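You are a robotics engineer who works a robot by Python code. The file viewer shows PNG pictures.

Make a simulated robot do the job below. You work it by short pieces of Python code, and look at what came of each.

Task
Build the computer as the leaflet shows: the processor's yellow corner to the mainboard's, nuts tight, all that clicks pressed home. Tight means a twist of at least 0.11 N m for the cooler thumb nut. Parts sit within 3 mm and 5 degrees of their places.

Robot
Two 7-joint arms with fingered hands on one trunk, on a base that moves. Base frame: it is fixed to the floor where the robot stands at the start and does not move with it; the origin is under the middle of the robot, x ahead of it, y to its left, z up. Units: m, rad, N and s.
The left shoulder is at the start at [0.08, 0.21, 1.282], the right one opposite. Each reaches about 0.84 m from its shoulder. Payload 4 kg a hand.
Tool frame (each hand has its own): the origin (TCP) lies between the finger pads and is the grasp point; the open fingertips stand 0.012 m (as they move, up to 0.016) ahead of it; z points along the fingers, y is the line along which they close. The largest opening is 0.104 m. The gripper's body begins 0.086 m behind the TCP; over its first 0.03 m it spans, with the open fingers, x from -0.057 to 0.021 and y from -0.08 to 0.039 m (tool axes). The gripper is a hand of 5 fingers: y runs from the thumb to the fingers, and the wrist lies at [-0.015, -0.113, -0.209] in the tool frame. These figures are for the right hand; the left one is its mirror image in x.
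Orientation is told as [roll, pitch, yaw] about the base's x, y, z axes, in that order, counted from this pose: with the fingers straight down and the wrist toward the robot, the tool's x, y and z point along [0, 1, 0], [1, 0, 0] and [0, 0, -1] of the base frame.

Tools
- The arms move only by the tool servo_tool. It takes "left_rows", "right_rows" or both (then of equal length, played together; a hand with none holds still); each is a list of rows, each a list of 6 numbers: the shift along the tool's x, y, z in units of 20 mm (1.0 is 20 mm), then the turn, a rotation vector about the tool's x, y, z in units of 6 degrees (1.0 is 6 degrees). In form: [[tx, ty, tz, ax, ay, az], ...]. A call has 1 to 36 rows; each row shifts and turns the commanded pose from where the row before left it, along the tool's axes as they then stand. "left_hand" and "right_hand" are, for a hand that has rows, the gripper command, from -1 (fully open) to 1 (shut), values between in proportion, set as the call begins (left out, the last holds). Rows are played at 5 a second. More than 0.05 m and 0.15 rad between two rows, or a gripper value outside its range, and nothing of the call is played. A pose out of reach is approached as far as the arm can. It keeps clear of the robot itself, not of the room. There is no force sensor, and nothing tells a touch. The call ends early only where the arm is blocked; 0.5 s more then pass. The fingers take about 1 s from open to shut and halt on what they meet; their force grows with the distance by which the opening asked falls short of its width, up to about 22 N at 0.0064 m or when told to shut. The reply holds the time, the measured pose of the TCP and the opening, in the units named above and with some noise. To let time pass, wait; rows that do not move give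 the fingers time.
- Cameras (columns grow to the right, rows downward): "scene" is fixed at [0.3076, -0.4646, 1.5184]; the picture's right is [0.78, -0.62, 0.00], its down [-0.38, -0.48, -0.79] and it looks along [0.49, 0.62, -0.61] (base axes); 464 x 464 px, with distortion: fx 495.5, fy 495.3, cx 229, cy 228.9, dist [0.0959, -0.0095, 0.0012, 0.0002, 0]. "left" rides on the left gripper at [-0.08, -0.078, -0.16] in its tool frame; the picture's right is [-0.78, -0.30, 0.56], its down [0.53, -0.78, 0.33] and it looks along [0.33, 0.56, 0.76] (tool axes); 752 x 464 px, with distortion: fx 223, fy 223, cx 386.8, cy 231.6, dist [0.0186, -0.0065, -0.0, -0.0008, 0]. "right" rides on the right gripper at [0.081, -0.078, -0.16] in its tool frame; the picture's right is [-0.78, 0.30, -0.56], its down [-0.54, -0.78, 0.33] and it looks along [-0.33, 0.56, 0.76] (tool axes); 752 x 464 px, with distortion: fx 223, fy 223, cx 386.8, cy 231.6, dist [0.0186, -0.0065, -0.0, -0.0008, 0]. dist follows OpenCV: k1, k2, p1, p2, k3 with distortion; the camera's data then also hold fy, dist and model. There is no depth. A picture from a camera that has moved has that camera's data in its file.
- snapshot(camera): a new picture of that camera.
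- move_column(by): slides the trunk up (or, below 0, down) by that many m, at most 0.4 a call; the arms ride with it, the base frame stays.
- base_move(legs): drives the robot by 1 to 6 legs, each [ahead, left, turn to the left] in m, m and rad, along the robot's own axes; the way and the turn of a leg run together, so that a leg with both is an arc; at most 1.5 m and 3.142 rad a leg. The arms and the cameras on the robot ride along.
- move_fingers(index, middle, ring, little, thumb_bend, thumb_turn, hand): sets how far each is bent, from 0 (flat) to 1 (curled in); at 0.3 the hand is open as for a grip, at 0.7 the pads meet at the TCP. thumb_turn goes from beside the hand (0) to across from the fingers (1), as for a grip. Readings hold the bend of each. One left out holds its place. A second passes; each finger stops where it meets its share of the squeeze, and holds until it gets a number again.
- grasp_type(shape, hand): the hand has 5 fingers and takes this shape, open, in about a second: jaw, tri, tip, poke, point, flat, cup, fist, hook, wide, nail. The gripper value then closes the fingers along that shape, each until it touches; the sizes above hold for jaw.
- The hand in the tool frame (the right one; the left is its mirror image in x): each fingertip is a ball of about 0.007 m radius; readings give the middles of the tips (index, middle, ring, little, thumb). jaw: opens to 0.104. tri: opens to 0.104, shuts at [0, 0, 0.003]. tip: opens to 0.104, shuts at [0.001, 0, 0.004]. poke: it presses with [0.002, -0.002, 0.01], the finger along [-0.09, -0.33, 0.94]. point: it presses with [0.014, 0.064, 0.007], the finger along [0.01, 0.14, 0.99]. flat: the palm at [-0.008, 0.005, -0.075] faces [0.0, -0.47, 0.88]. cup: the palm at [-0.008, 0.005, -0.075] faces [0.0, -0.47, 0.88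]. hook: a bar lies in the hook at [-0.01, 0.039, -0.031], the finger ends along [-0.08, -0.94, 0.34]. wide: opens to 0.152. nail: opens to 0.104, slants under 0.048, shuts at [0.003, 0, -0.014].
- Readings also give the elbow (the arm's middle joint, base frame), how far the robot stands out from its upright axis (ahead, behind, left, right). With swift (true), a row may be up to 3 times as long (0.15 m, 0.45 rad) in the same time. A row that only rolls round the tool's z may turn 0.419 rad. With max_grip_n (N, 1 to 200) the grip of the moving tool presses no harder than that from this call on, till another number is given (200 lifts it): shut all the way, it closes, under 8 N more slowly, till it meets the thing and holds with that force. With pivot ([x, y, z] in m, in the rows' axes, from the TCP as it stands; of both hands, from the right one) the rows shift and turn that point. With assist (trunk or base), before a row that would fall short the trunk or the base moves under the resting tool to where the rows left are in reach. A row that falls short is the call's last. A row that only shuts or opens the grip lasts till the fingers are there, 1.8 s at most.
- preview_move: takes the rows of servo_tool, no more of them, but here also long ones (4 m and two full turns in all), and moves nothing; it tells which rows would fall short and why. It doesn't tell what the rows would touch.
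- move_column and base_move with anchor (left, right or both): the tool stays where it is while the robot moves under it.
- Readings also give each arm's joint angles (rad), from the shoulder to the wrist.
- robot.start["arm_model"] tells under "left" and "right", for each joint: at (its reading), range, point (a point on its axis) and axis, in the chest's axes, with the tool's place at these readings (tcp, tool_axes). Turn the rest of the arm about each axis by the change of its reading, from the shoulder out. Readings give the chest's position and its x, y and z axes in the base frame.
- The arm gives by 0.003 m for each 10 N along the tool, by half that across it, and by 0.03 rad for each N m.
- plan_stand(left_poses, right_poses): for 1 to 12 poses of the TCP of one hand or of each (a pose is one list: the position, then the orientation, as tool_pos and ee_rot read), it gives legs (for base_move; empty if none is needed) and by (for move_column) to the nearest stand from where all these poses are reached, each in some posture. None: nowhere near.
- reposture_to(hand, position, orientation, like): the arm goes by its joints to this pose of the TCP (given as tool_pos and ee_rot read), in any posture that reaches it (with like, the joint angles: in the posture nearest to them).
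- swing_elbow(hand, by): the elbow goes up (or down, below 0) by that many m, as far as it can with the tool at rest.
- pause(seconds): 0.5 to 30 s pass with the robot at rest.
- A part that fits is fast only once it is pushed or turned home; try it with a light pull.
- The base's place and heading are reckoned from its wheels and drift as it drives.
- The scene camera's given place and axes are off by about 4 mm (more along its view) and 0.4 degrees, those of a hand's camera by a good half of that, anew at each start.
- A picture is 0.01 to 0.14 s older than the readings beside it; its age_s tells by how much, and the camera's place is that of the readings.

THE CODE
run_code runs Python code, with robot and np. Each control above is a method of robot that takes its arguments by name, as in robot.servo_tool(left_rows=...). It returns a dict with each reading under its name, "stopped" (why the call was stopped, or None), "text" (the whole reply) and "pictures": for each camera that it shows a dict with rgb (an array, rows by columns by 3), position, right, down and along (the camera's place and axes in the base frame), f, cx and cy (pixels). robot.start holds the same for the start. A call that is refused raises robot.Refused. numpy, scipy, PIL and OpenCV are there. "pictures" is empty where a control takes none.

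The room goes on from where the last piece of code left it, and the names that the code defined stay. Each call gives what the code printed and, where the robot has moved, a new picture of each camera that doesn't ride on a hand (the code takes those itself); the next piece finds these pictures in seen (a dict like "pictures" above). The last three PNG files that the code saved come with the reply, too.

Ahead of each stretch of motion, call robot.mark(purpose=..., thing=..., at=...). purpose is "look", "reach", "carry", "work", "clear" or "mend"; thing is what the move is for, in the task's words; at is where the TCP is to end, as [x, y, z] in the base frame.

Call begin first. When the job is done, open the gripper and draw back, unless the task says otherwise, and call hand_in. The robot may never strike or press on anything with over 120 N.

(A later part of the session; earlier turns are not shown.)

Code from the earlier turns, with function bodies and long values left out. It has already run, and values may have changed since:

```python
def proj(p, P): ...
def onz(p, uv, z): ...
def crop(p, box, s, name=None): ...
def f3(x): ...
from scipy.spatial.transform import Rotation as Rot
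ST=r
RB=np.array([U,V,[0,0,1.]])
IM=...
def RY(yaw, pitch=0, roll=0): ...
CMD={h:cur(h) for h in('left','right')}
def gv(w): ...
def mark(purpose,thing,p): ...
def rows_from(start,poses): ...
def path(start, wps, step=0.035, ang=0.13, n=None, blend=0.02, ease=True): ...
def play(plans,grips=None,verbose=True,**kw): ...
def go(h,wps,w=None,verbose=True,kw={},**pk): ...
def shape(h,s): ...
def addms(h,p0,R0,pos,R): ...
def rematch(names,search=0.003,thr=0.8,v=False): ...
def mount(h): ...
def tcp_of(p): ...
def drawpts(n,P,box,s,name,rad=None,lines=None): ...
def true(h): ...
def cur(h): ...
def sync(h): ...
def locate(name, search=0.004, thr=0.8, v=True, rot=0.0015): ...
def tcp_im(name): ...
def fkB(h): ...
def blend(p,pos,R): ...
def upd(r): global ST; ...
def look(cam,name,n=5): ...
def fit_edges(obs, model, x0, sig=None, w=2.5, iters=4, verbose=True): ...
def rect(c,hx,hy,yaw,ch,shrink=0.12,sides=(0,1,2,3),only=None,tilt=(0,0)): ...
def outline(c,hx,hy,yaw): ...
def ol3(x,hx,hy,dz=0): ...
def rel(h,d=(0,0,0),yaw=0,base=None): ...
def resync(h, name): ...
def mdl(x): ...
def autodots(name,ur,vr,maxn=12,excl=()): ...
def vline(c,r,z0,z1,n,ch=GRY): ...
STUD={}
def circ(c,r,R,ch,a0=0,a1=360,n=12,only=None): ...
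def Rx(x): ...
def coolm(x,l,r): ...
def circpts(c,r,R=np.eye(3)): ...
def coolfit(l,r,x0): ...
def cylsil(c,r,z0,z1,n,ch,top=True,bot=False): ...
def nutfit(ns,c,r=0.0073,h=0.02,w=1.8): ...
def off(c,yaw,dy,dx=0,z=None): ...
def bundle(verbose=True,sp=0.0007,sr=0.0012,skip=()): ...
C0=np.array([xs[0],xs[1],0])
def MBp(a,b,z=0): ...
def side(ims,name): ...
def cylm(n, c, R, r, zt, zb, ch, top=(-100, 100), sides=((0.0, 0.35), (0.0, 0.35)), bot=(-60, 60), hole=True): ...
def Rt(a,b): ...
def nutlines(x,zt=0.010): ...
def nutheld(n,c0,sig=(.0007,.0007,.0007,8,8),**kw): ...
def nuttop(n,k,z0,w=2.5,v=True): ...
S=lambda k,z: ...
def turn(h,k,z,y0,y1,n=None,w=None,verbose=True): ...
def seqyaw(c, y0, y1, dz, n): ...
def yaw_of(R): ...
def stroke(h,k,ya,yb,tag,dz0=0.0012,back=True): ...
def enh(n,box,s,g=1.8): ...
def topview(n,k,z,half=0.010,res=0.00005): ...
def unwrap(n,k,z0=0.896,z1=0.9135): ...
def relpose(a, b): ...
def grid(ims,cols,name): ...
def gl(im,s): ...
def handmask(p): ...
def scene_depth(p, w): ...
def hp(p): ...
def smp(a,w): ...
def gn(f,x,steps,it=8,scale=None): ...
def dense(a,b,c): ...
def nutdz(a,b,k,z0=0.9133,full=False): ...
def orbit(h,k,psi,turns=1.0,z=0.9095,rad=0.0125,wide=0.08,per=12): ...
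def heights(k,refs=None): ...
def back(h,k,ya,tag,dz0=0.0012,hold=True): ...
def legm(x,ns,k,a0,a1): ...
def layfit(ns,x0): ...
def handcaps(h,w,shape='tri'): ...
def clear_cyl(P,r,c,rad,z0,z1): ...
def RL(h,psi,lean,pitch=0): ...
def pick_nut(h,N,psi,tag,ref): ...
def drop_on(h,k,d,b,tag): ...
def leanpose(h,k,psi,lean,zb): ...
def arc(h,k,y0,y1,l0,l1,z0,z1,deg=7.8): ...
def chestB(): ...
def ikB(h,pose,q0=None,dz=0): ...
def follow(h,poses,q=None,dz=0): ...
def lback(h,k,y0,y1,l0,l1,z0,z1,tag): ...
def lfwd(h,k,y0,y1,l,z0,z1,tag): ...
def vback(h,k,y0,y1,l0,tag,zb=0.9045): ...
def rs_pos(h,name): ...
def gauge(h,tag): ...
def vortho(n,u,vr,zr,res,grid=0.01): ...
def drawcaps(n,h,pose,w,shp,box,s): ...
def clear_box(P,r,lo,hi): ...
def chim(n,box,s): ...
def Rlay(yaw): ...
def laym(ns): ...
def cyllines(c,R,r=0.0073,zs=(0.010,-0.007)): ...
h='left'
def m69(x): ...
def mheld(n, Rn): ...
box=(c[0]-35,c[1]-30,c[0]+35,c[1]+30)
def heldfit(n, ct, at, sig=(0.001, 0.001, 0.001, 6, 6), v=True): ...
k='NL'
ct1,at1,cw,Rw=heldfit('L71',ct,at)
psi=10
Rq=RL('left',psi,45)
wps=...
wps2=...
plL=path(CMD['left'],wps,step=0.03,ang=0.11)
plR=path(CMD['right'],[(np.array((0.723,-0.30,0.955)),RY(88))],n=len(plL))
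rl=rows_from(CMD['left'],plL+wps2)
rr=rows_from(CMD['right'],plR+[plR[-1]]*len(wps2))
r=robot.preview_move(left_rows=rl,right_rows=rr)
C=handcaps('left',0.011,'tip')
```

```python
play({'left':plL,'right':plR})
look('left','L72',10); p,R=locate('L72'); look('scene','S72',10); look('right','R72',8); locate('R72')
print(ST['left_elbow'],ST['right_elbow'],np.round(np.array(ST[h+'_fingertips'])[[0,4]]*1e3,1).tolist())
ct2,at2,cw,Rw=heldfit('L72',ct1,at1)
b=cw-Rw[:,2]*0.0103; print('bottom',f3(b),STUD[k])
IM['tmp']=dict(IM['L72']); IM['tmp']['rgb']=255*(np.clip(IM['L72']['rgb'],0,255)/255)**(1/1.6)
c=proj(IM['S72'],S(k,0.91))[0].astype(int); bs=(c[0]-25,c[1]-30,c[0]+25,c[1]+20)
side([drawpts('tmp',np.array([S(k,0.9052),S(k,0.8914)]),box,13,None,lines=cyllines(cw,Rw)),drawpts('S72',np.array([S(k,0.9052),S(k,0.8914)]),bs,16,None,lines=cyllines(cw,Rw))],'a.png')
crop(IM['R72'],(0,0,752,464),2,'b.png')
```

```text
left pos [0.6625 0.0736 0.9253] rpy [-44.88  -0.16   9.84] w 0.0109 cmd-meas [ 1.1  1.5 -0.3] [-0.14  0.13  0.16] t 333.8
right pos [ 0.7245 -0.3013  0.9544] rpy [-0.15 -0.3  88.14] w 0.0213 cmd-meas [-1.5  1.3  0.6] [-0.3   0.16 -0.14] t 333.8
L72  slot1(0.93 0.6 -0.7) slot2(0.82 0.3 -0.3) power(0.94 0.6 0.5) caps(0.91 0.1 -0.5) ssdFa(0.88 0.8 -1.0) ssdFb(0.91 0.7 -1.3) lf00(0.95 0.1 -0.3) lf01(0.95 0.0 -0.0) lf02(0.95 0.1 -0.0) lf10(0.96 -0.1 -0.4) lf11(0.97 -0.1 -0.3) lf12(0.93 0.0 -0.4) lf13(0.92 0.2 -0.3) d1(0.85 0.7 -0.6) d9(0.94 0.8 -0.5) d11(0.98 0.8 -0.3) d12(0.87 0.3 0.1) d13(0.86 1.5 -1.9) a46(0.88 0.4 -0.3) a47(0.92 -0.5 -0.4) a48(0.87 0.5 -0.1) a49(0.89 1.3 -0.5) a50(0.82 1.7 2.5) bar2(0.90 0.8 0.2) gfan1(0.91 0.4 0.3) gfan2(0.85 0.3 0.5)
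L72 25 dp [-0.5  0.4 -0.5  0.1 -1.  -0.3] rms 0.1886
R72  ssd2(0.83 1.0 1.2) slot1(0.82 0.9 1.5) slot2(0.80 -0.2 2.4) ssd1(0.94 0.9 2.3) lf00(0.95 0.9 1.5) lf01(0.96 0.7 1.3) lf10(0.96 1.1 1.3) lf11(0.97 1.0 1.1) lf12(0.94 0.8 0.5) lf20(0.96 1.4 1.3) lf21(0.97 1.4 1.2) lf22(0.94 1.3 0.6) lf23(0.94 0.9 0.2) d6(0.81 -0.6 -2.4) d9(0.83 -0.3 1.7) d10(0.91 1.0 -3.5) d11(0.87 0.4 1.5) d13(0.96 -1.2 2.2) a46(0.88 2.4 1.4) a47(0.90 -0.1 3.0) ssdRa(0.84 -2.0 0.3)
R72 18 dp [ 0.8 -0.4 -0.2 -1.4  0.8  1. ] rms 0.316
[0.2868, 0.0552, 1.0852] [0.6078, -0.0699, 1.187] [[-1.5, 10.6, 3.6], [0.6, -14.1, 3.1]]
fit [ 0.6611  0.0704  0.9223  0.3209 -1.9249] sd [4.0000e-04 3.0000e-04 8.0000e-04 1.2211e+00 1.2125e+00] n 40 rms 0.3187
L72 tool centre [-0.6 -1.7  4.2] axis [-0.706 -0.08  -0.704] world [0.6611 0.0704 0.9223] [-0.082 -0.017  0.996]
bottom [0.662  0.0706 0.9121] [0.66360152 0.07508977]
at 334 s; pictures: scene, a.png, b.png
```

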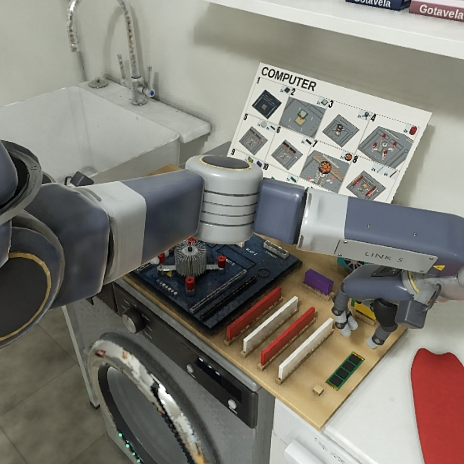

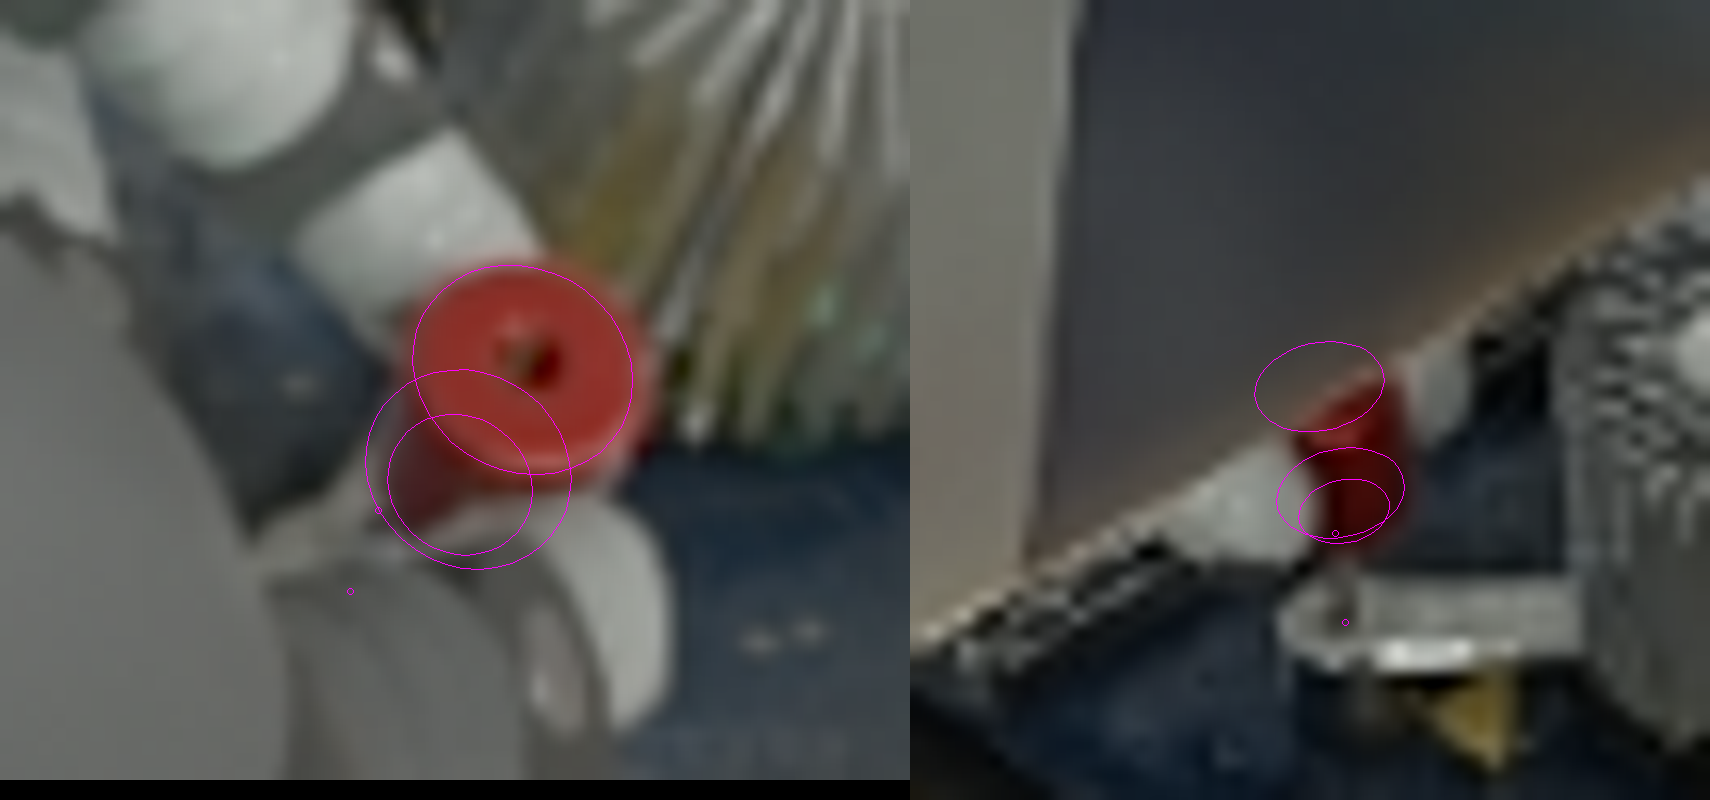

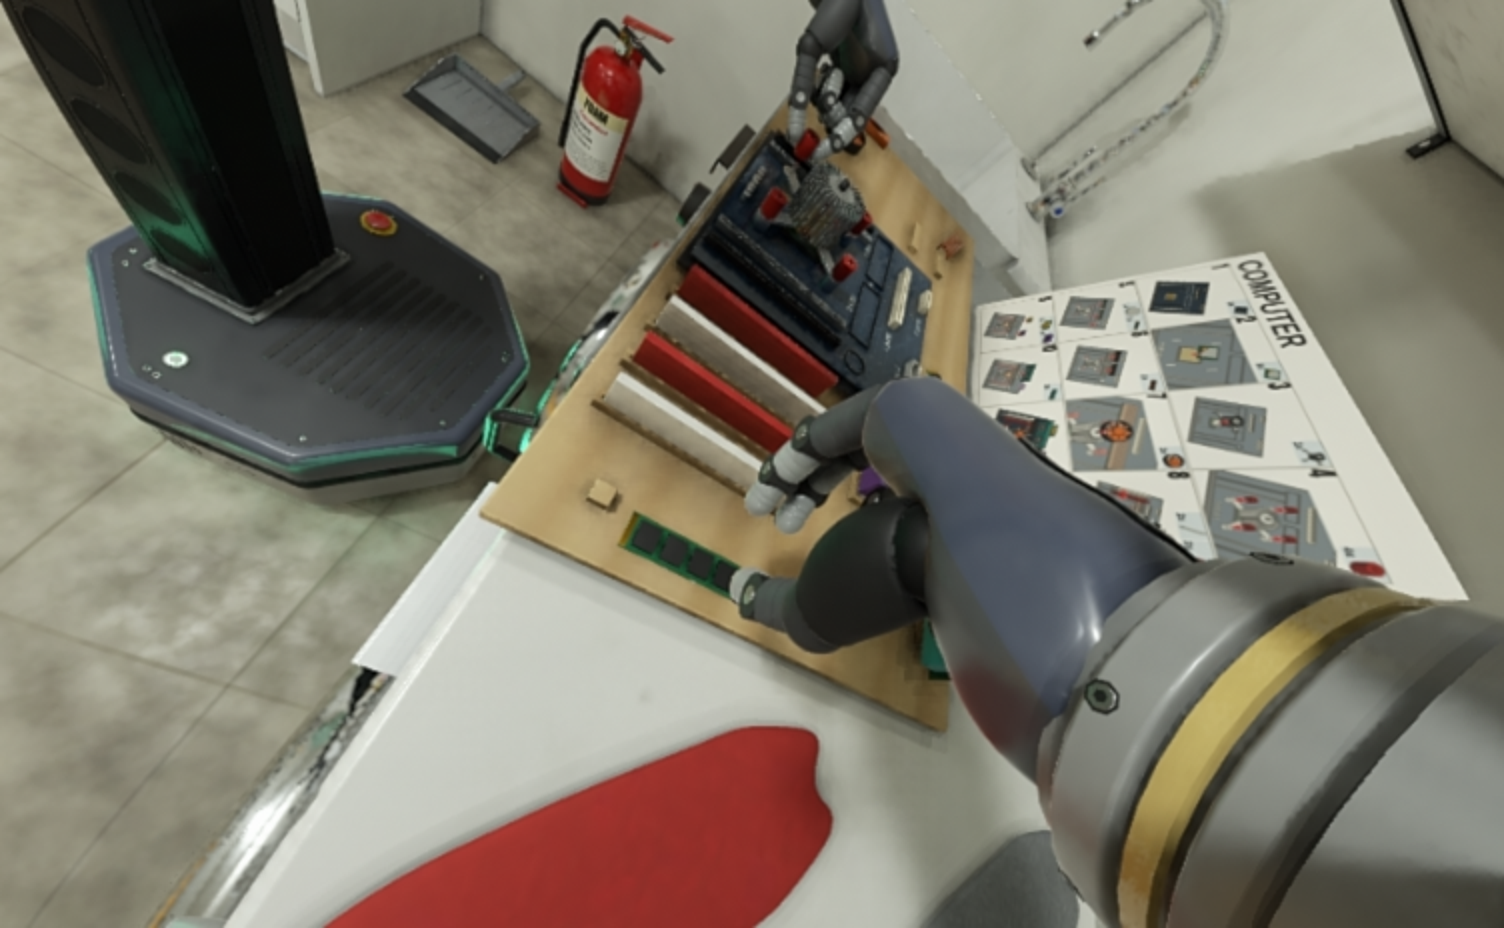

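```python
look('right','R73',30); locate('R73',v=False); look('left','L73',20); locate('L73',v=False)
def redn(n):
    a=IM[n]['rgb']; return a[...,0]-0.5*(a[...,1]+a[...,2])
c=proj(IM['R73'],S(k,0.912))[0].astype(int); br=(c[0]-18,c[1]-18,c[0]+18,c[1]+18)
IM['tmp']=dict(IM['R73']); IM['tmp']['rgb']=255*(np.clip(IM['R73']['rgb'],0,255)/255)**(1/1.6)
a=drawpts('tmp',np.array([S(k,0.9052),S(k,0.8914)]),br,24,None,lines=cyllines(cw,Rw))
side([a,enh('R73',br,24,1.6)],'a.png')
b2=(box[0]+20,box[1]+12,box[2]-12,box[3]-10)
q=dict(IM['L73']); y=q['rgb']@np.array([.3,.59,.11]); q['rgb']=np.dstack([y,y,y])*2
side([enh('L73',b2,22,1.6),crop(q,b2,22)],'b.png'); print(b2)
```

```text
(np.int64(379), np.int64(255), np.int64(417), np.int64(293))
at 334 s; pictures: a.png, b.png
```

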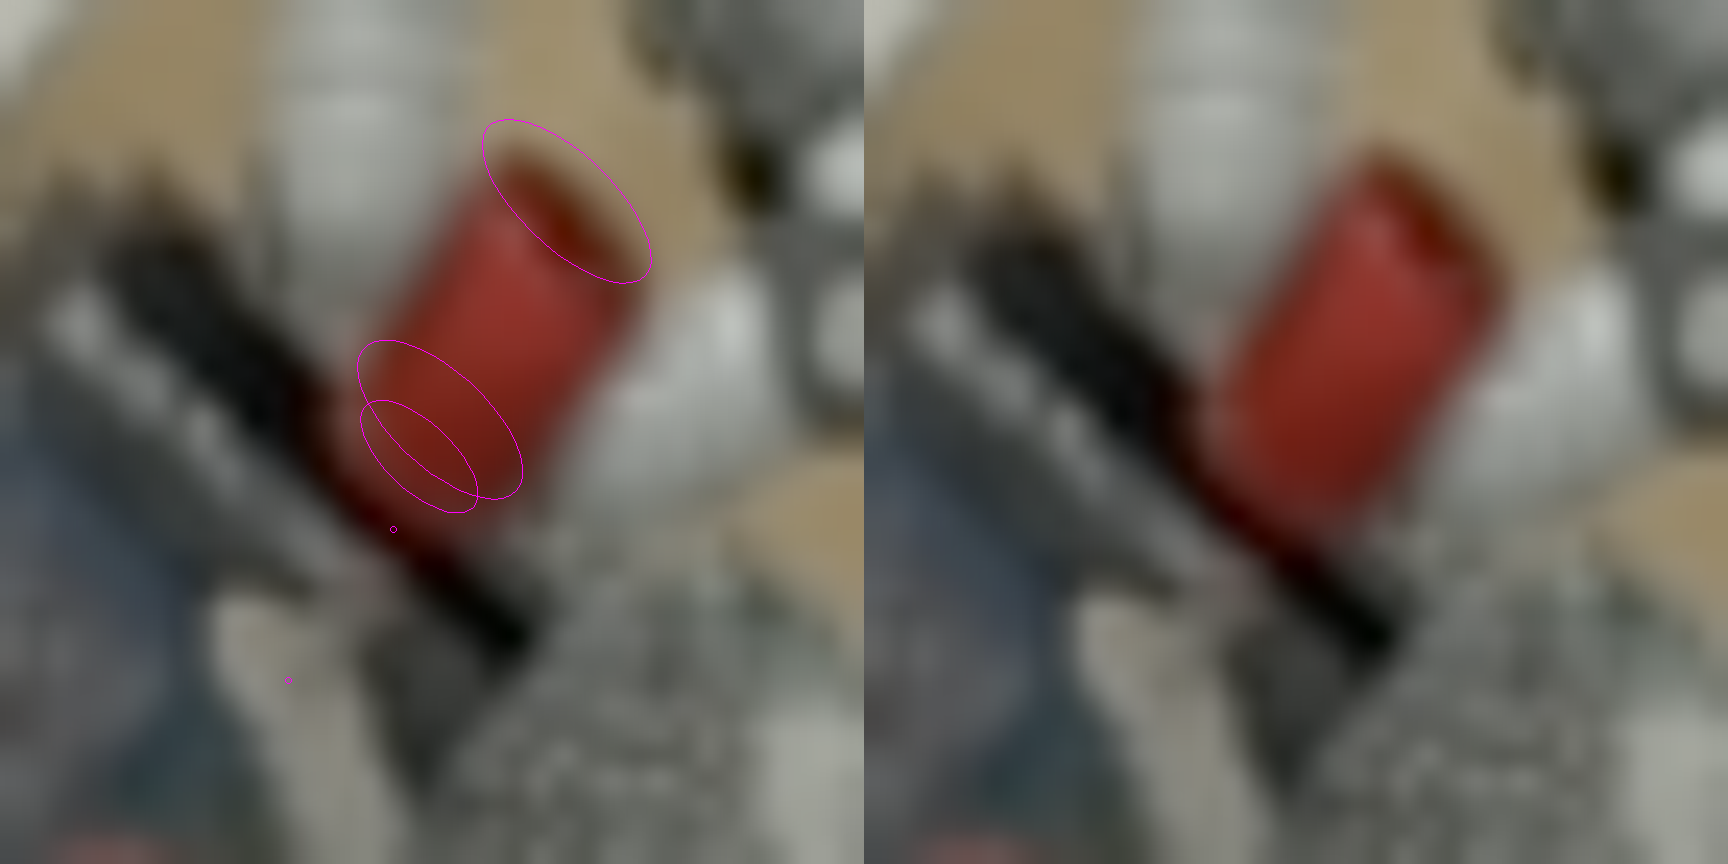

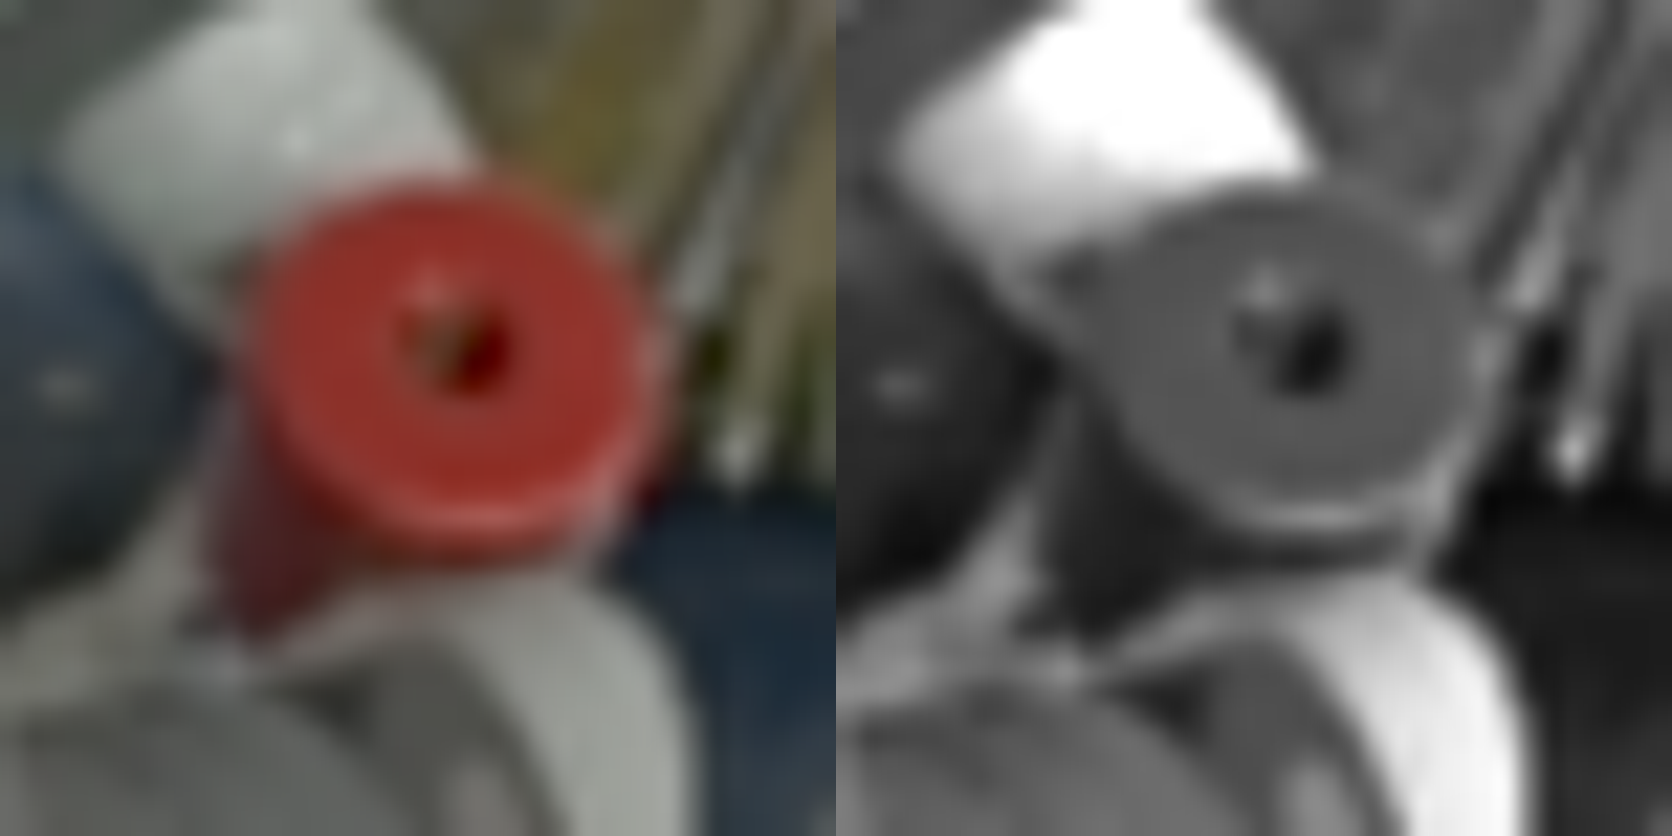

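```python
CH=(1,-1.3,0)
def sidem(n,c,R,r,zt,zb,sd=((0.1,0.9),(0.1,0.9))): return cylm(n,c,R,r,zt,zb,CH,top=(-50,50),sides=sd,bot=None,hole=False)
def fixtop(E,R,n_): return [(e[0],e[1],e[2],R[:,2],e[4]) if i<n_ else e for i,e in enumerate(E)]
for kk,zt in (('NR',0.9115),('FR',0.9115),('FL',0.9135)):
    xx=fit_edges(['R73'],lambda x:fixtop(sidem('R73',np.r_[STUD[kk][0]+x[0],STUD[kk][1],zt-0.01+x[1]],Rt(0,x[3]),x[2],0.01,-0.007),np.eye(3),8),[0,0,0.0073,0],(.003,.003,.001,8),w=2,iters=5)
xx=fit_edges(['R73'],lambda x:fixtop(sidem('R73',np.r_[cw[0]+x[0],cw[1],cw[2]+x[1]],Rt(0,x[3]),x[2],0.01,-0.007),np.eye(3),8),[0,-0.001,0.0073,-4],(.003,.003,.001,8),w=2,iters=5)
print(f3(cw))
ims=[]
for kk,zt in (('NR',0.9115),('FR',0.9115)):
    c=proj(IM['R73'],S(kk,0.90))[0].astype(int); ims.append(drawpts('tmp',None,(c[0]-14,c[1]-14,c[0]+14,c[1]+14),24,None,lines=cyllines(S(kk,zt-0.01),np.eye(3))))
side(ims,'a.png')
p,R=tcp_im('L73'); print(f3(p)); 
for z in (0.930,0.932,0.934): print(z,f3(onz(IM['L73'],np.array([[399.3,270.2]]),z)[0]))
print(f3(p+R@np.array([-0.0005,-0.00175,0.0034])))
```

```text
fit [ 0.0008 -0.0006  0.007   0.2979] sd [2.0000e-04 2.0000e-04 2.0000e-04 2.7477e+00] n 22 rms 0.0979
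fit [ 0.0007 -0.0009  0.0073 -0.1457] sd [2.0000e-04 2.0000e-04 2.0000e-04 3.1857e+00] n 22 rms 0.1373
fit [-0.0007 -0.0007  0.0078 -0.1325] sd [7.0000e-04 3.0000e-04 7.0000e-04 4.2284e+00] n 17 rms 0.0823
fit [ 8.0000e-04 -2.0000e-03  7.3000e-03 -2.2604e+00] sd [2.0000e-04 2.0000e-04 2.0000e-04 2.7936e+00] n 24 rms 0.1398
[0.6611 0.0704 0.9223]
[0.6622 0.074  0.9249]
0.93 [0.6621 0.069  0.93  ]
0.932 [0.661  0.0696 0.932 ]
0.934 [0.6599 0.0702 0.934 ]
[0.661  0.071  0.9228]
at 334 s; pictures: a.png
```

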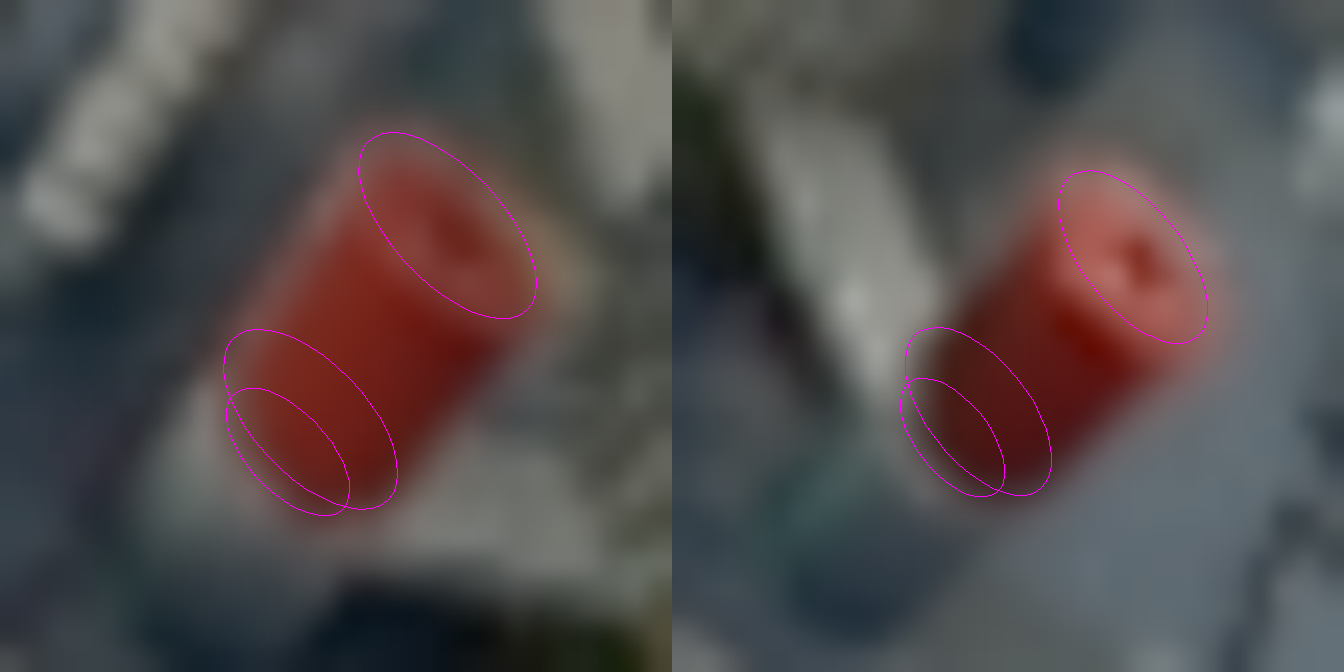

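```python
def about(h,pt,d=(0,0,0),rv=(0,0,0),base=None):
    # rotate (deg, B axes) about point pt given relative to the TCP (B axes), then shift
    p,R=base or CMD[h]; Q=Rot.from_rotvec(np.radians(rv)).as_matrix(); pt=np.array(pt,float)
    return (p+pt-Q@pt+np.array(d,float),Q@R)
go(h,[about(h,np.array([0.6611,0.0697,0.921])-p,(0.0025,0.0052,-0.0035),(0,3,0))],n=3,ease=False)
look('right','R74',30); locate('R74',v=False); look('left','L74',20); p,R=locate('L74',v=False); look('scene','S74',20); print(f3(p))
def sidefit(n,c0):
    o=[fit_edges([n],lambda x:fixtop(sidem(n,np.r_[STUD[kk][0]+x[0],STUD[kk][1],0.9015+x[1]],Rt(0,x[3]),x[2],0.01,-0.007),np.eye(3),8),[0,0,0.0073,0],(.003,.003,.001,8),w=2,iters=5,verbose=False) for kk in('NR','FR')]
    o=np.mean(o,0)
    xx=fit_edges([n],lambda x:fixtop(sidem(n,np.r_[c0[0]+x[0],c0[1],c0[2]+x[1]],Rt(0,x[3]),x[2],0.01,-0.007),np.eye(3),8),[o[0],o[1],0.0073,0],(.003,.003,.001,8),w=2,iters=5,verbose=False)
    print(n,'u %.4f z %.4f tilt %.1f'%(c0[0]+xx[0]-o[0],c0[2]+xx[1]-o[1],xx[3]-o[3]))
sidefit('R74',S(k,0.9175))
print(f3(onz(IM['L74'],np.array([[399.3,270.2]]),0.9275)[0]))
c=proj(IM['S74'],S(k,0.905))[0].astype(int); bs=(c[0]-16,c[1]-18,c[0]+16,c[1]+14)
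c=proj(IM['R74'],S(k,0.908))[0].astype(int); br=(c[0]-16,c[1]-16,c[0]+16,c[1]+16)
side([enh('S74',bs,20,1.8),enh('R74',br,20,1.8),enh('L74',b2,16,1.6)],'a.png')
```

```text
left pos [0.6651 0.0781 0.9217] rpy [-44.27   3.01   9.83] w 0.0109 cmd-meas [ 1.2  2.2 -0.3] [-0.19 -0.09  0.2 ] t 334.6
[0.6652 0.0792 0.921 ]
R74 u 0.6641 z 0.9171 tilt 3.3
[0.6647 0.0747 0.9275]
at 335 s; pictures: scene, a.png
```

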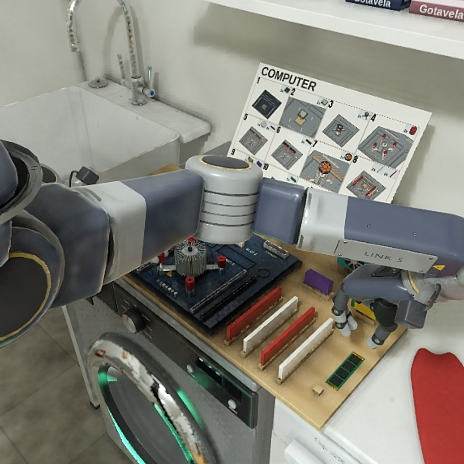

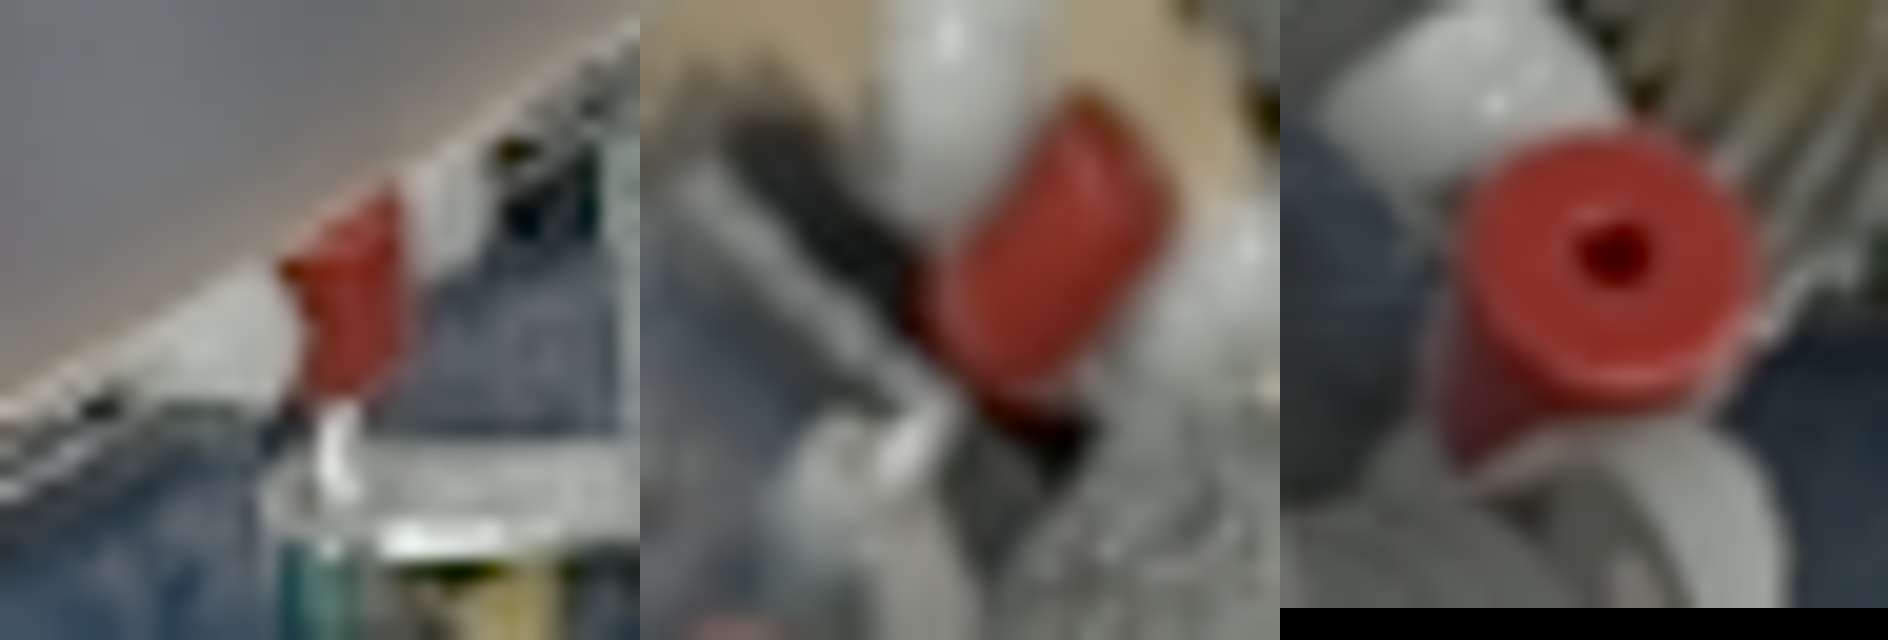

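```python
go(h,[rel(h,(-0.0004,0.0003,-0.001)),rel(h,(-0.0004,0.0003,-0.006))],step=0.002,blend=0,ease=False)
look('right','R75',30); locate('R75',v=False); look('left','L75',12); p,R=locate('L75',v=False); look('scene','S75',20); print(f3(p),np.round(np.array(ST[h+'_fingertips'])[[0,4]]*1e3,1).tolist())
sidefit('R75',S(k,0.9112))
side([enh('S75',bs,20,1.8),enh('R75',br,20,1.8),enh('L75',b2,16,1.6)],'a.png')
```

```text
left pos [0.665  0.0791 0.9165] rpy [-44.35   2.86   9.92] w 0.0109 cmd-meas [ 0.9  1.5 -1. ] [-0.15  0.07  0.1 ] t 336.0
[0.6652 0.0795 0.9152] [[-1.5, 10.6, 3.6], [0.6, -14.1, 3.1]]
R75 u 0.6640 z 0.9120 tilt 1.1
at 336 s; pictures: scene, a.png
```

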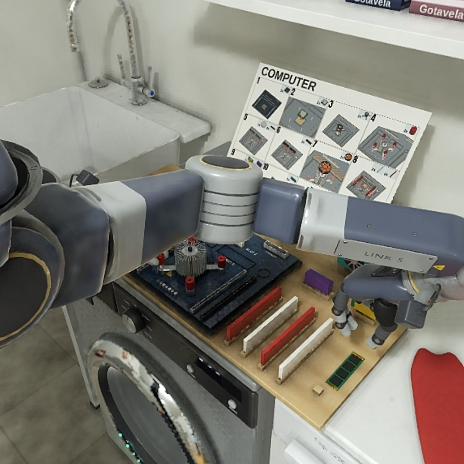

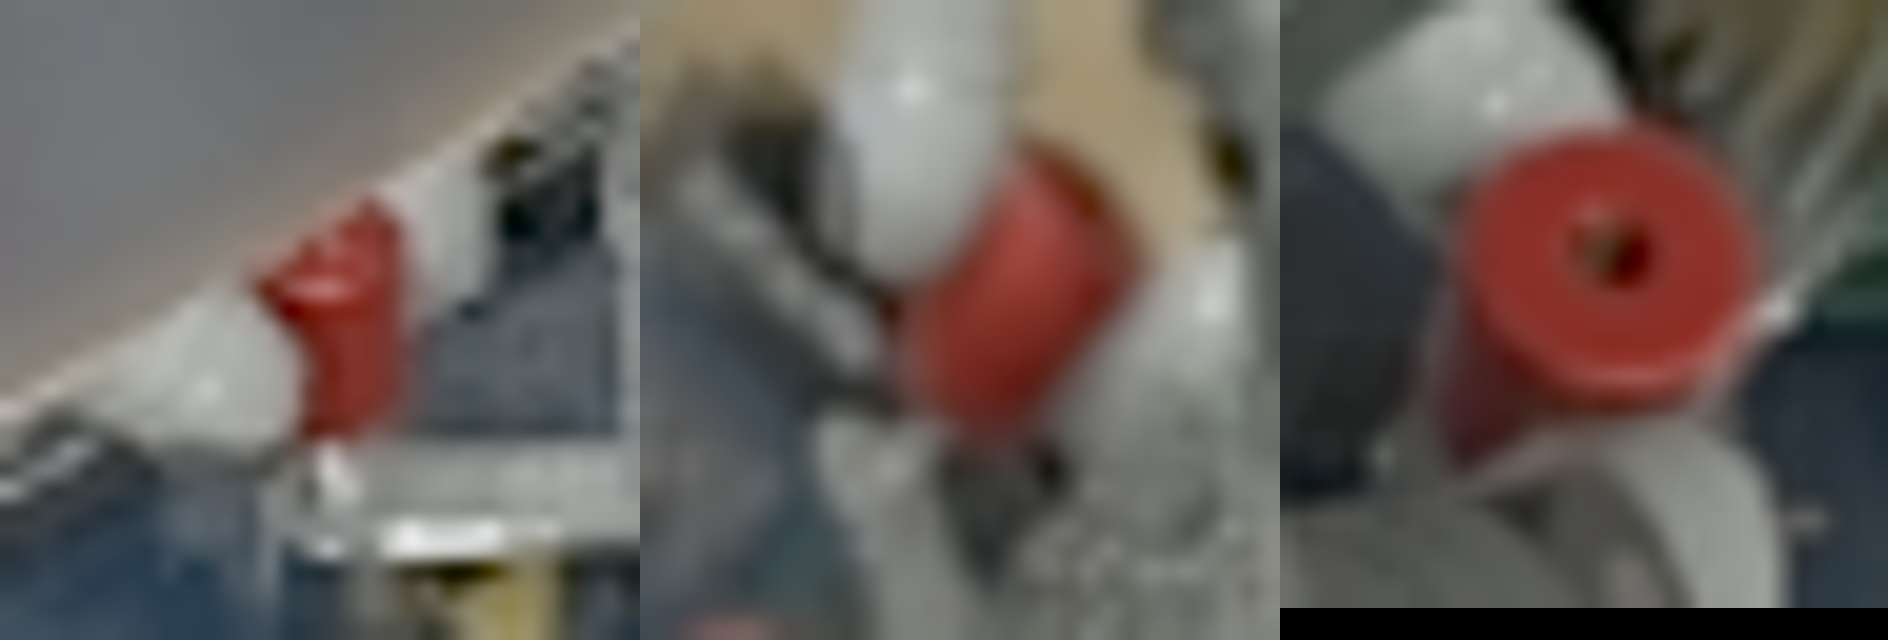

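```python
go(h,[rel(h,(-0.0002,0,-0.0085))],n=4,ease=False)
look('right','R76',30); locate('R76',v=False); look('left','L76',12); p,R=locate('L76',v=False); look('scene','S76',20); print(f3(p),np.round(np.array(ST[h+'_fingertips'])[[0,4]]*1e3,1).tolist())
sidefit('R76',S(k,0.9036)); nuttop('L76',k,0.9136)
side([enh('S76',bs,20,1.8),enh('R76',br,20,1.8),enh('L76',b2,16,1.6)],'a.png')
```

```text
left pos [0.6657 0.0797 0.9077] rpy [-44.36   2.89   9.9 ] w 0.0109 cmd-meas [-0.   0.9 -0.8] [-0.13  0.05  0.12] t 337.1
[0.665  0.0795 0.9071] [[-1.5, 10.6, 3.6], [0.5, -15.7, 3.8]]
R76 u 0.6638 z 0.9035 tilt -2.0
nut NL top [ 9.137e-01 -1.000e-04 -1.000e-04]
at 337 s; pictures: scene, a.png
```

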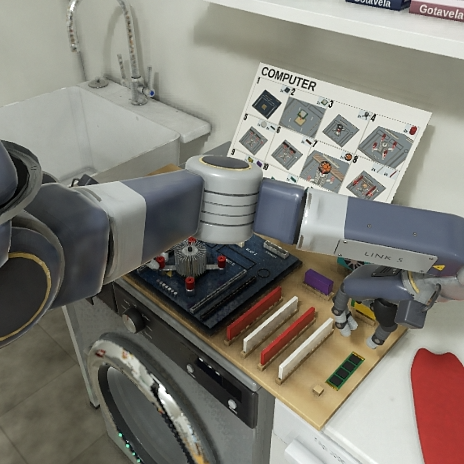

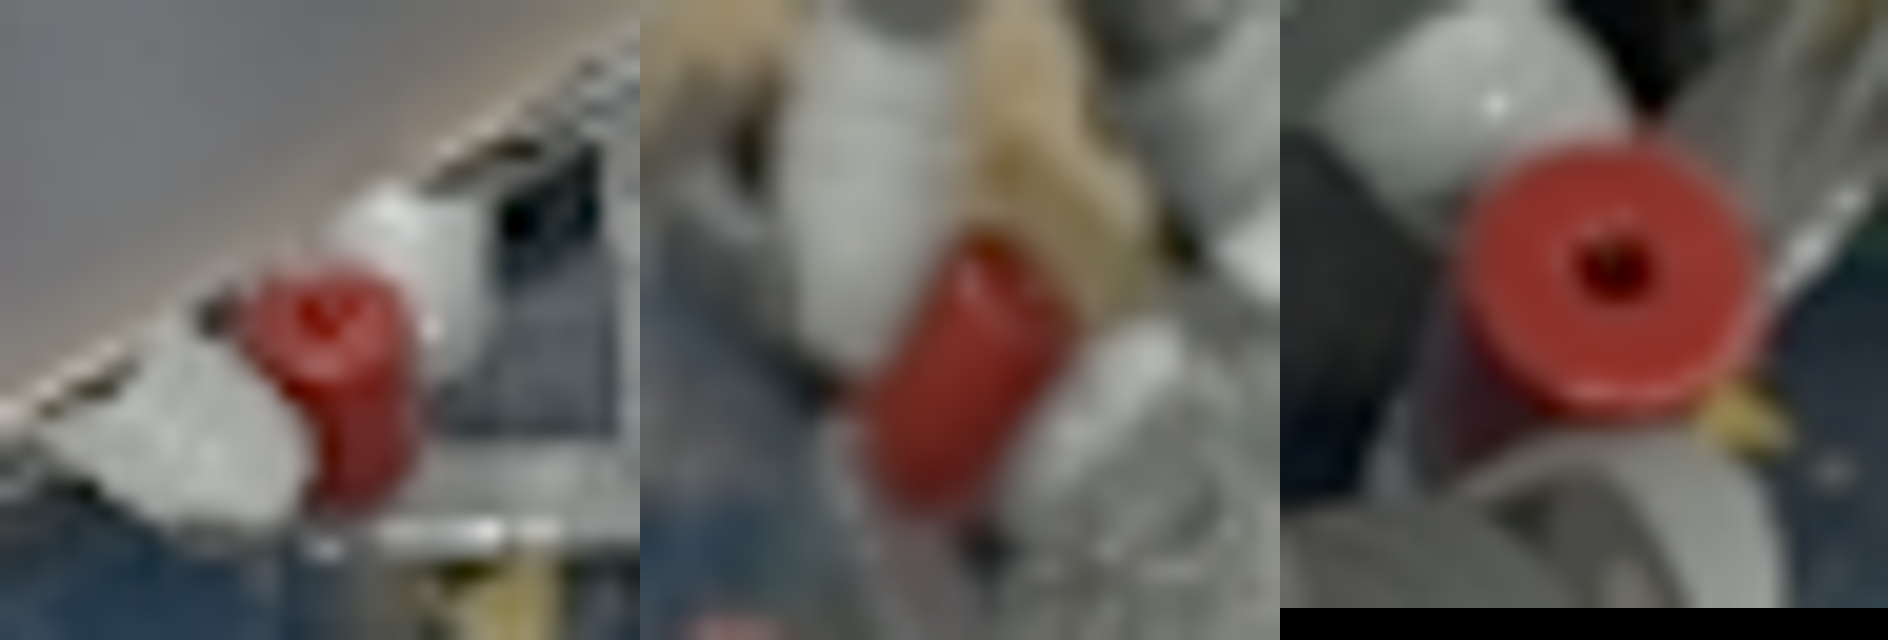

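```python
mark('work','thumb nut',leanpose(h,k,107,22,0.905)[0])
resync(h,'L75') if False else None
p,R=tcp_im('L74'); c=IM['L74']['cmd'][h][0]; print('bias',np.round((p-c)*1e3,1)); CMD[h]=(CMD[h][0]+(p-c),CMD[h][1])
c=CMD[h]
pl=[c]+path(c,[rel(h,(0,0,0.012)),leanpose(h,k,70,22,0.934)],step=0.015,blend=0.006)
pl2=path(pl[-1],[leanpose(h,k,107,22,0.925),leanpose(h,k,107,22,0.905)],step=0.012,blend=0.008)
print(robot.preview_move(left_rows=rows_from(c,pl+pl2))['text'][:300])
C=handcaps('left',0.022,'tip'); print([round(clear_cyl(p+C[:,:3]@R.T,C[:,3],C0,0.0283,0.88,0.9327)*1e3) for p,R in pl])
C=handcaps('left',0.022,'tri'); print([round(clear_cyl(p+C[:,:3]@R.T,C[:,3],C0,0.0283,0.88,0.9327)*1e3) for p,R in pl2])
print([round(clear_cyl(p+C[:,:3]@R.T,C[:,3],C0,0.0283,0.88,0.9327)*1e3,1) for p,R in arc(h,k,107,-9,22,22,0.905,0.9036)])
play({h:pl},{h:gv(0.024)})
shape(h,'tri')
play({h:[CMD[h]]+pl2[:-3]},{h:gv(0.022)})
look(h,'L77',8); p,R=locate('L77',v=False); print(np.round((p-CMD[h][0])*1e3,1),ST['left_elbow'],ST['left_joint angles'])
c=proj(IM['L77'],S(k,0.91))[0].astype(int); enh('L77',(c[0]-90,c[1]-60,c[0]+90,c[1]+60),6,1.6).save('a.png')
```

```text
bias [-1.1 -1.1 -0.5]
left hand would fall short: row 10 (row 10: the arm would meet the robot's body; short by 0.001 m and 0.052 rad; another posture of the arm reaches the last pose; with assist the robot looks for a place from which the rows are in reach)
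left fingertips at the last pose, as now bent (base frame): [[0
[13, 13, 13, 15, 16, 18, 20, 22, 21, 19, 18, 16, 15]
[15, 13, 11, 9, 6, 4, 2, 2, 2]
[np.float64(3.9), np.float64(7.4), np.float64(9.7), np.float64(12.1), np.float64(14.6), np.float64(17.2), np.float64(19.7), np.float64(17.4), np.float64(14.7), np.float64(12.1), np.float64(9.5), np.float64(7.2), np.float64(5.1), np.float64(3.3), np.float64(1.8), np.float64(0.8)]
left pos [0.663  0.0774 0.9321] rpy [-27.86   3.47  53.25] w 0.0241 cmd-meas [-0.6 -1.8  5.2] [ 5.86  3.51 16.55] t 341.8
left tri [0.32, 0.36, 0.95, 0.96, 0.35, 0.98] [[-0.0083, 0.0556, 0.0043], [0.0097, 0.0509, 0.0045], [0.0251, -0.0077, -0.0553], [0.0366, -0.0091, -0.0623], [0.0004, -0.0598, 0.0029]] 0.0928
left pos [0.6643 0.0749 0.924 ] rpy [-24.97   5.71  88.26] w 0.0228 cmd-meas [-1.9 -0.1  4.3] [ 5.35  3.62 16.52] t 346.3
[ 2.   0.7 -5.4] [0.2797, -0.0091, 1.2175] [-1.625, 1.325, 1.939, 1.588, -1.99, -0.892, 2.007]
at 346 s; pictures: scene, a.png
```

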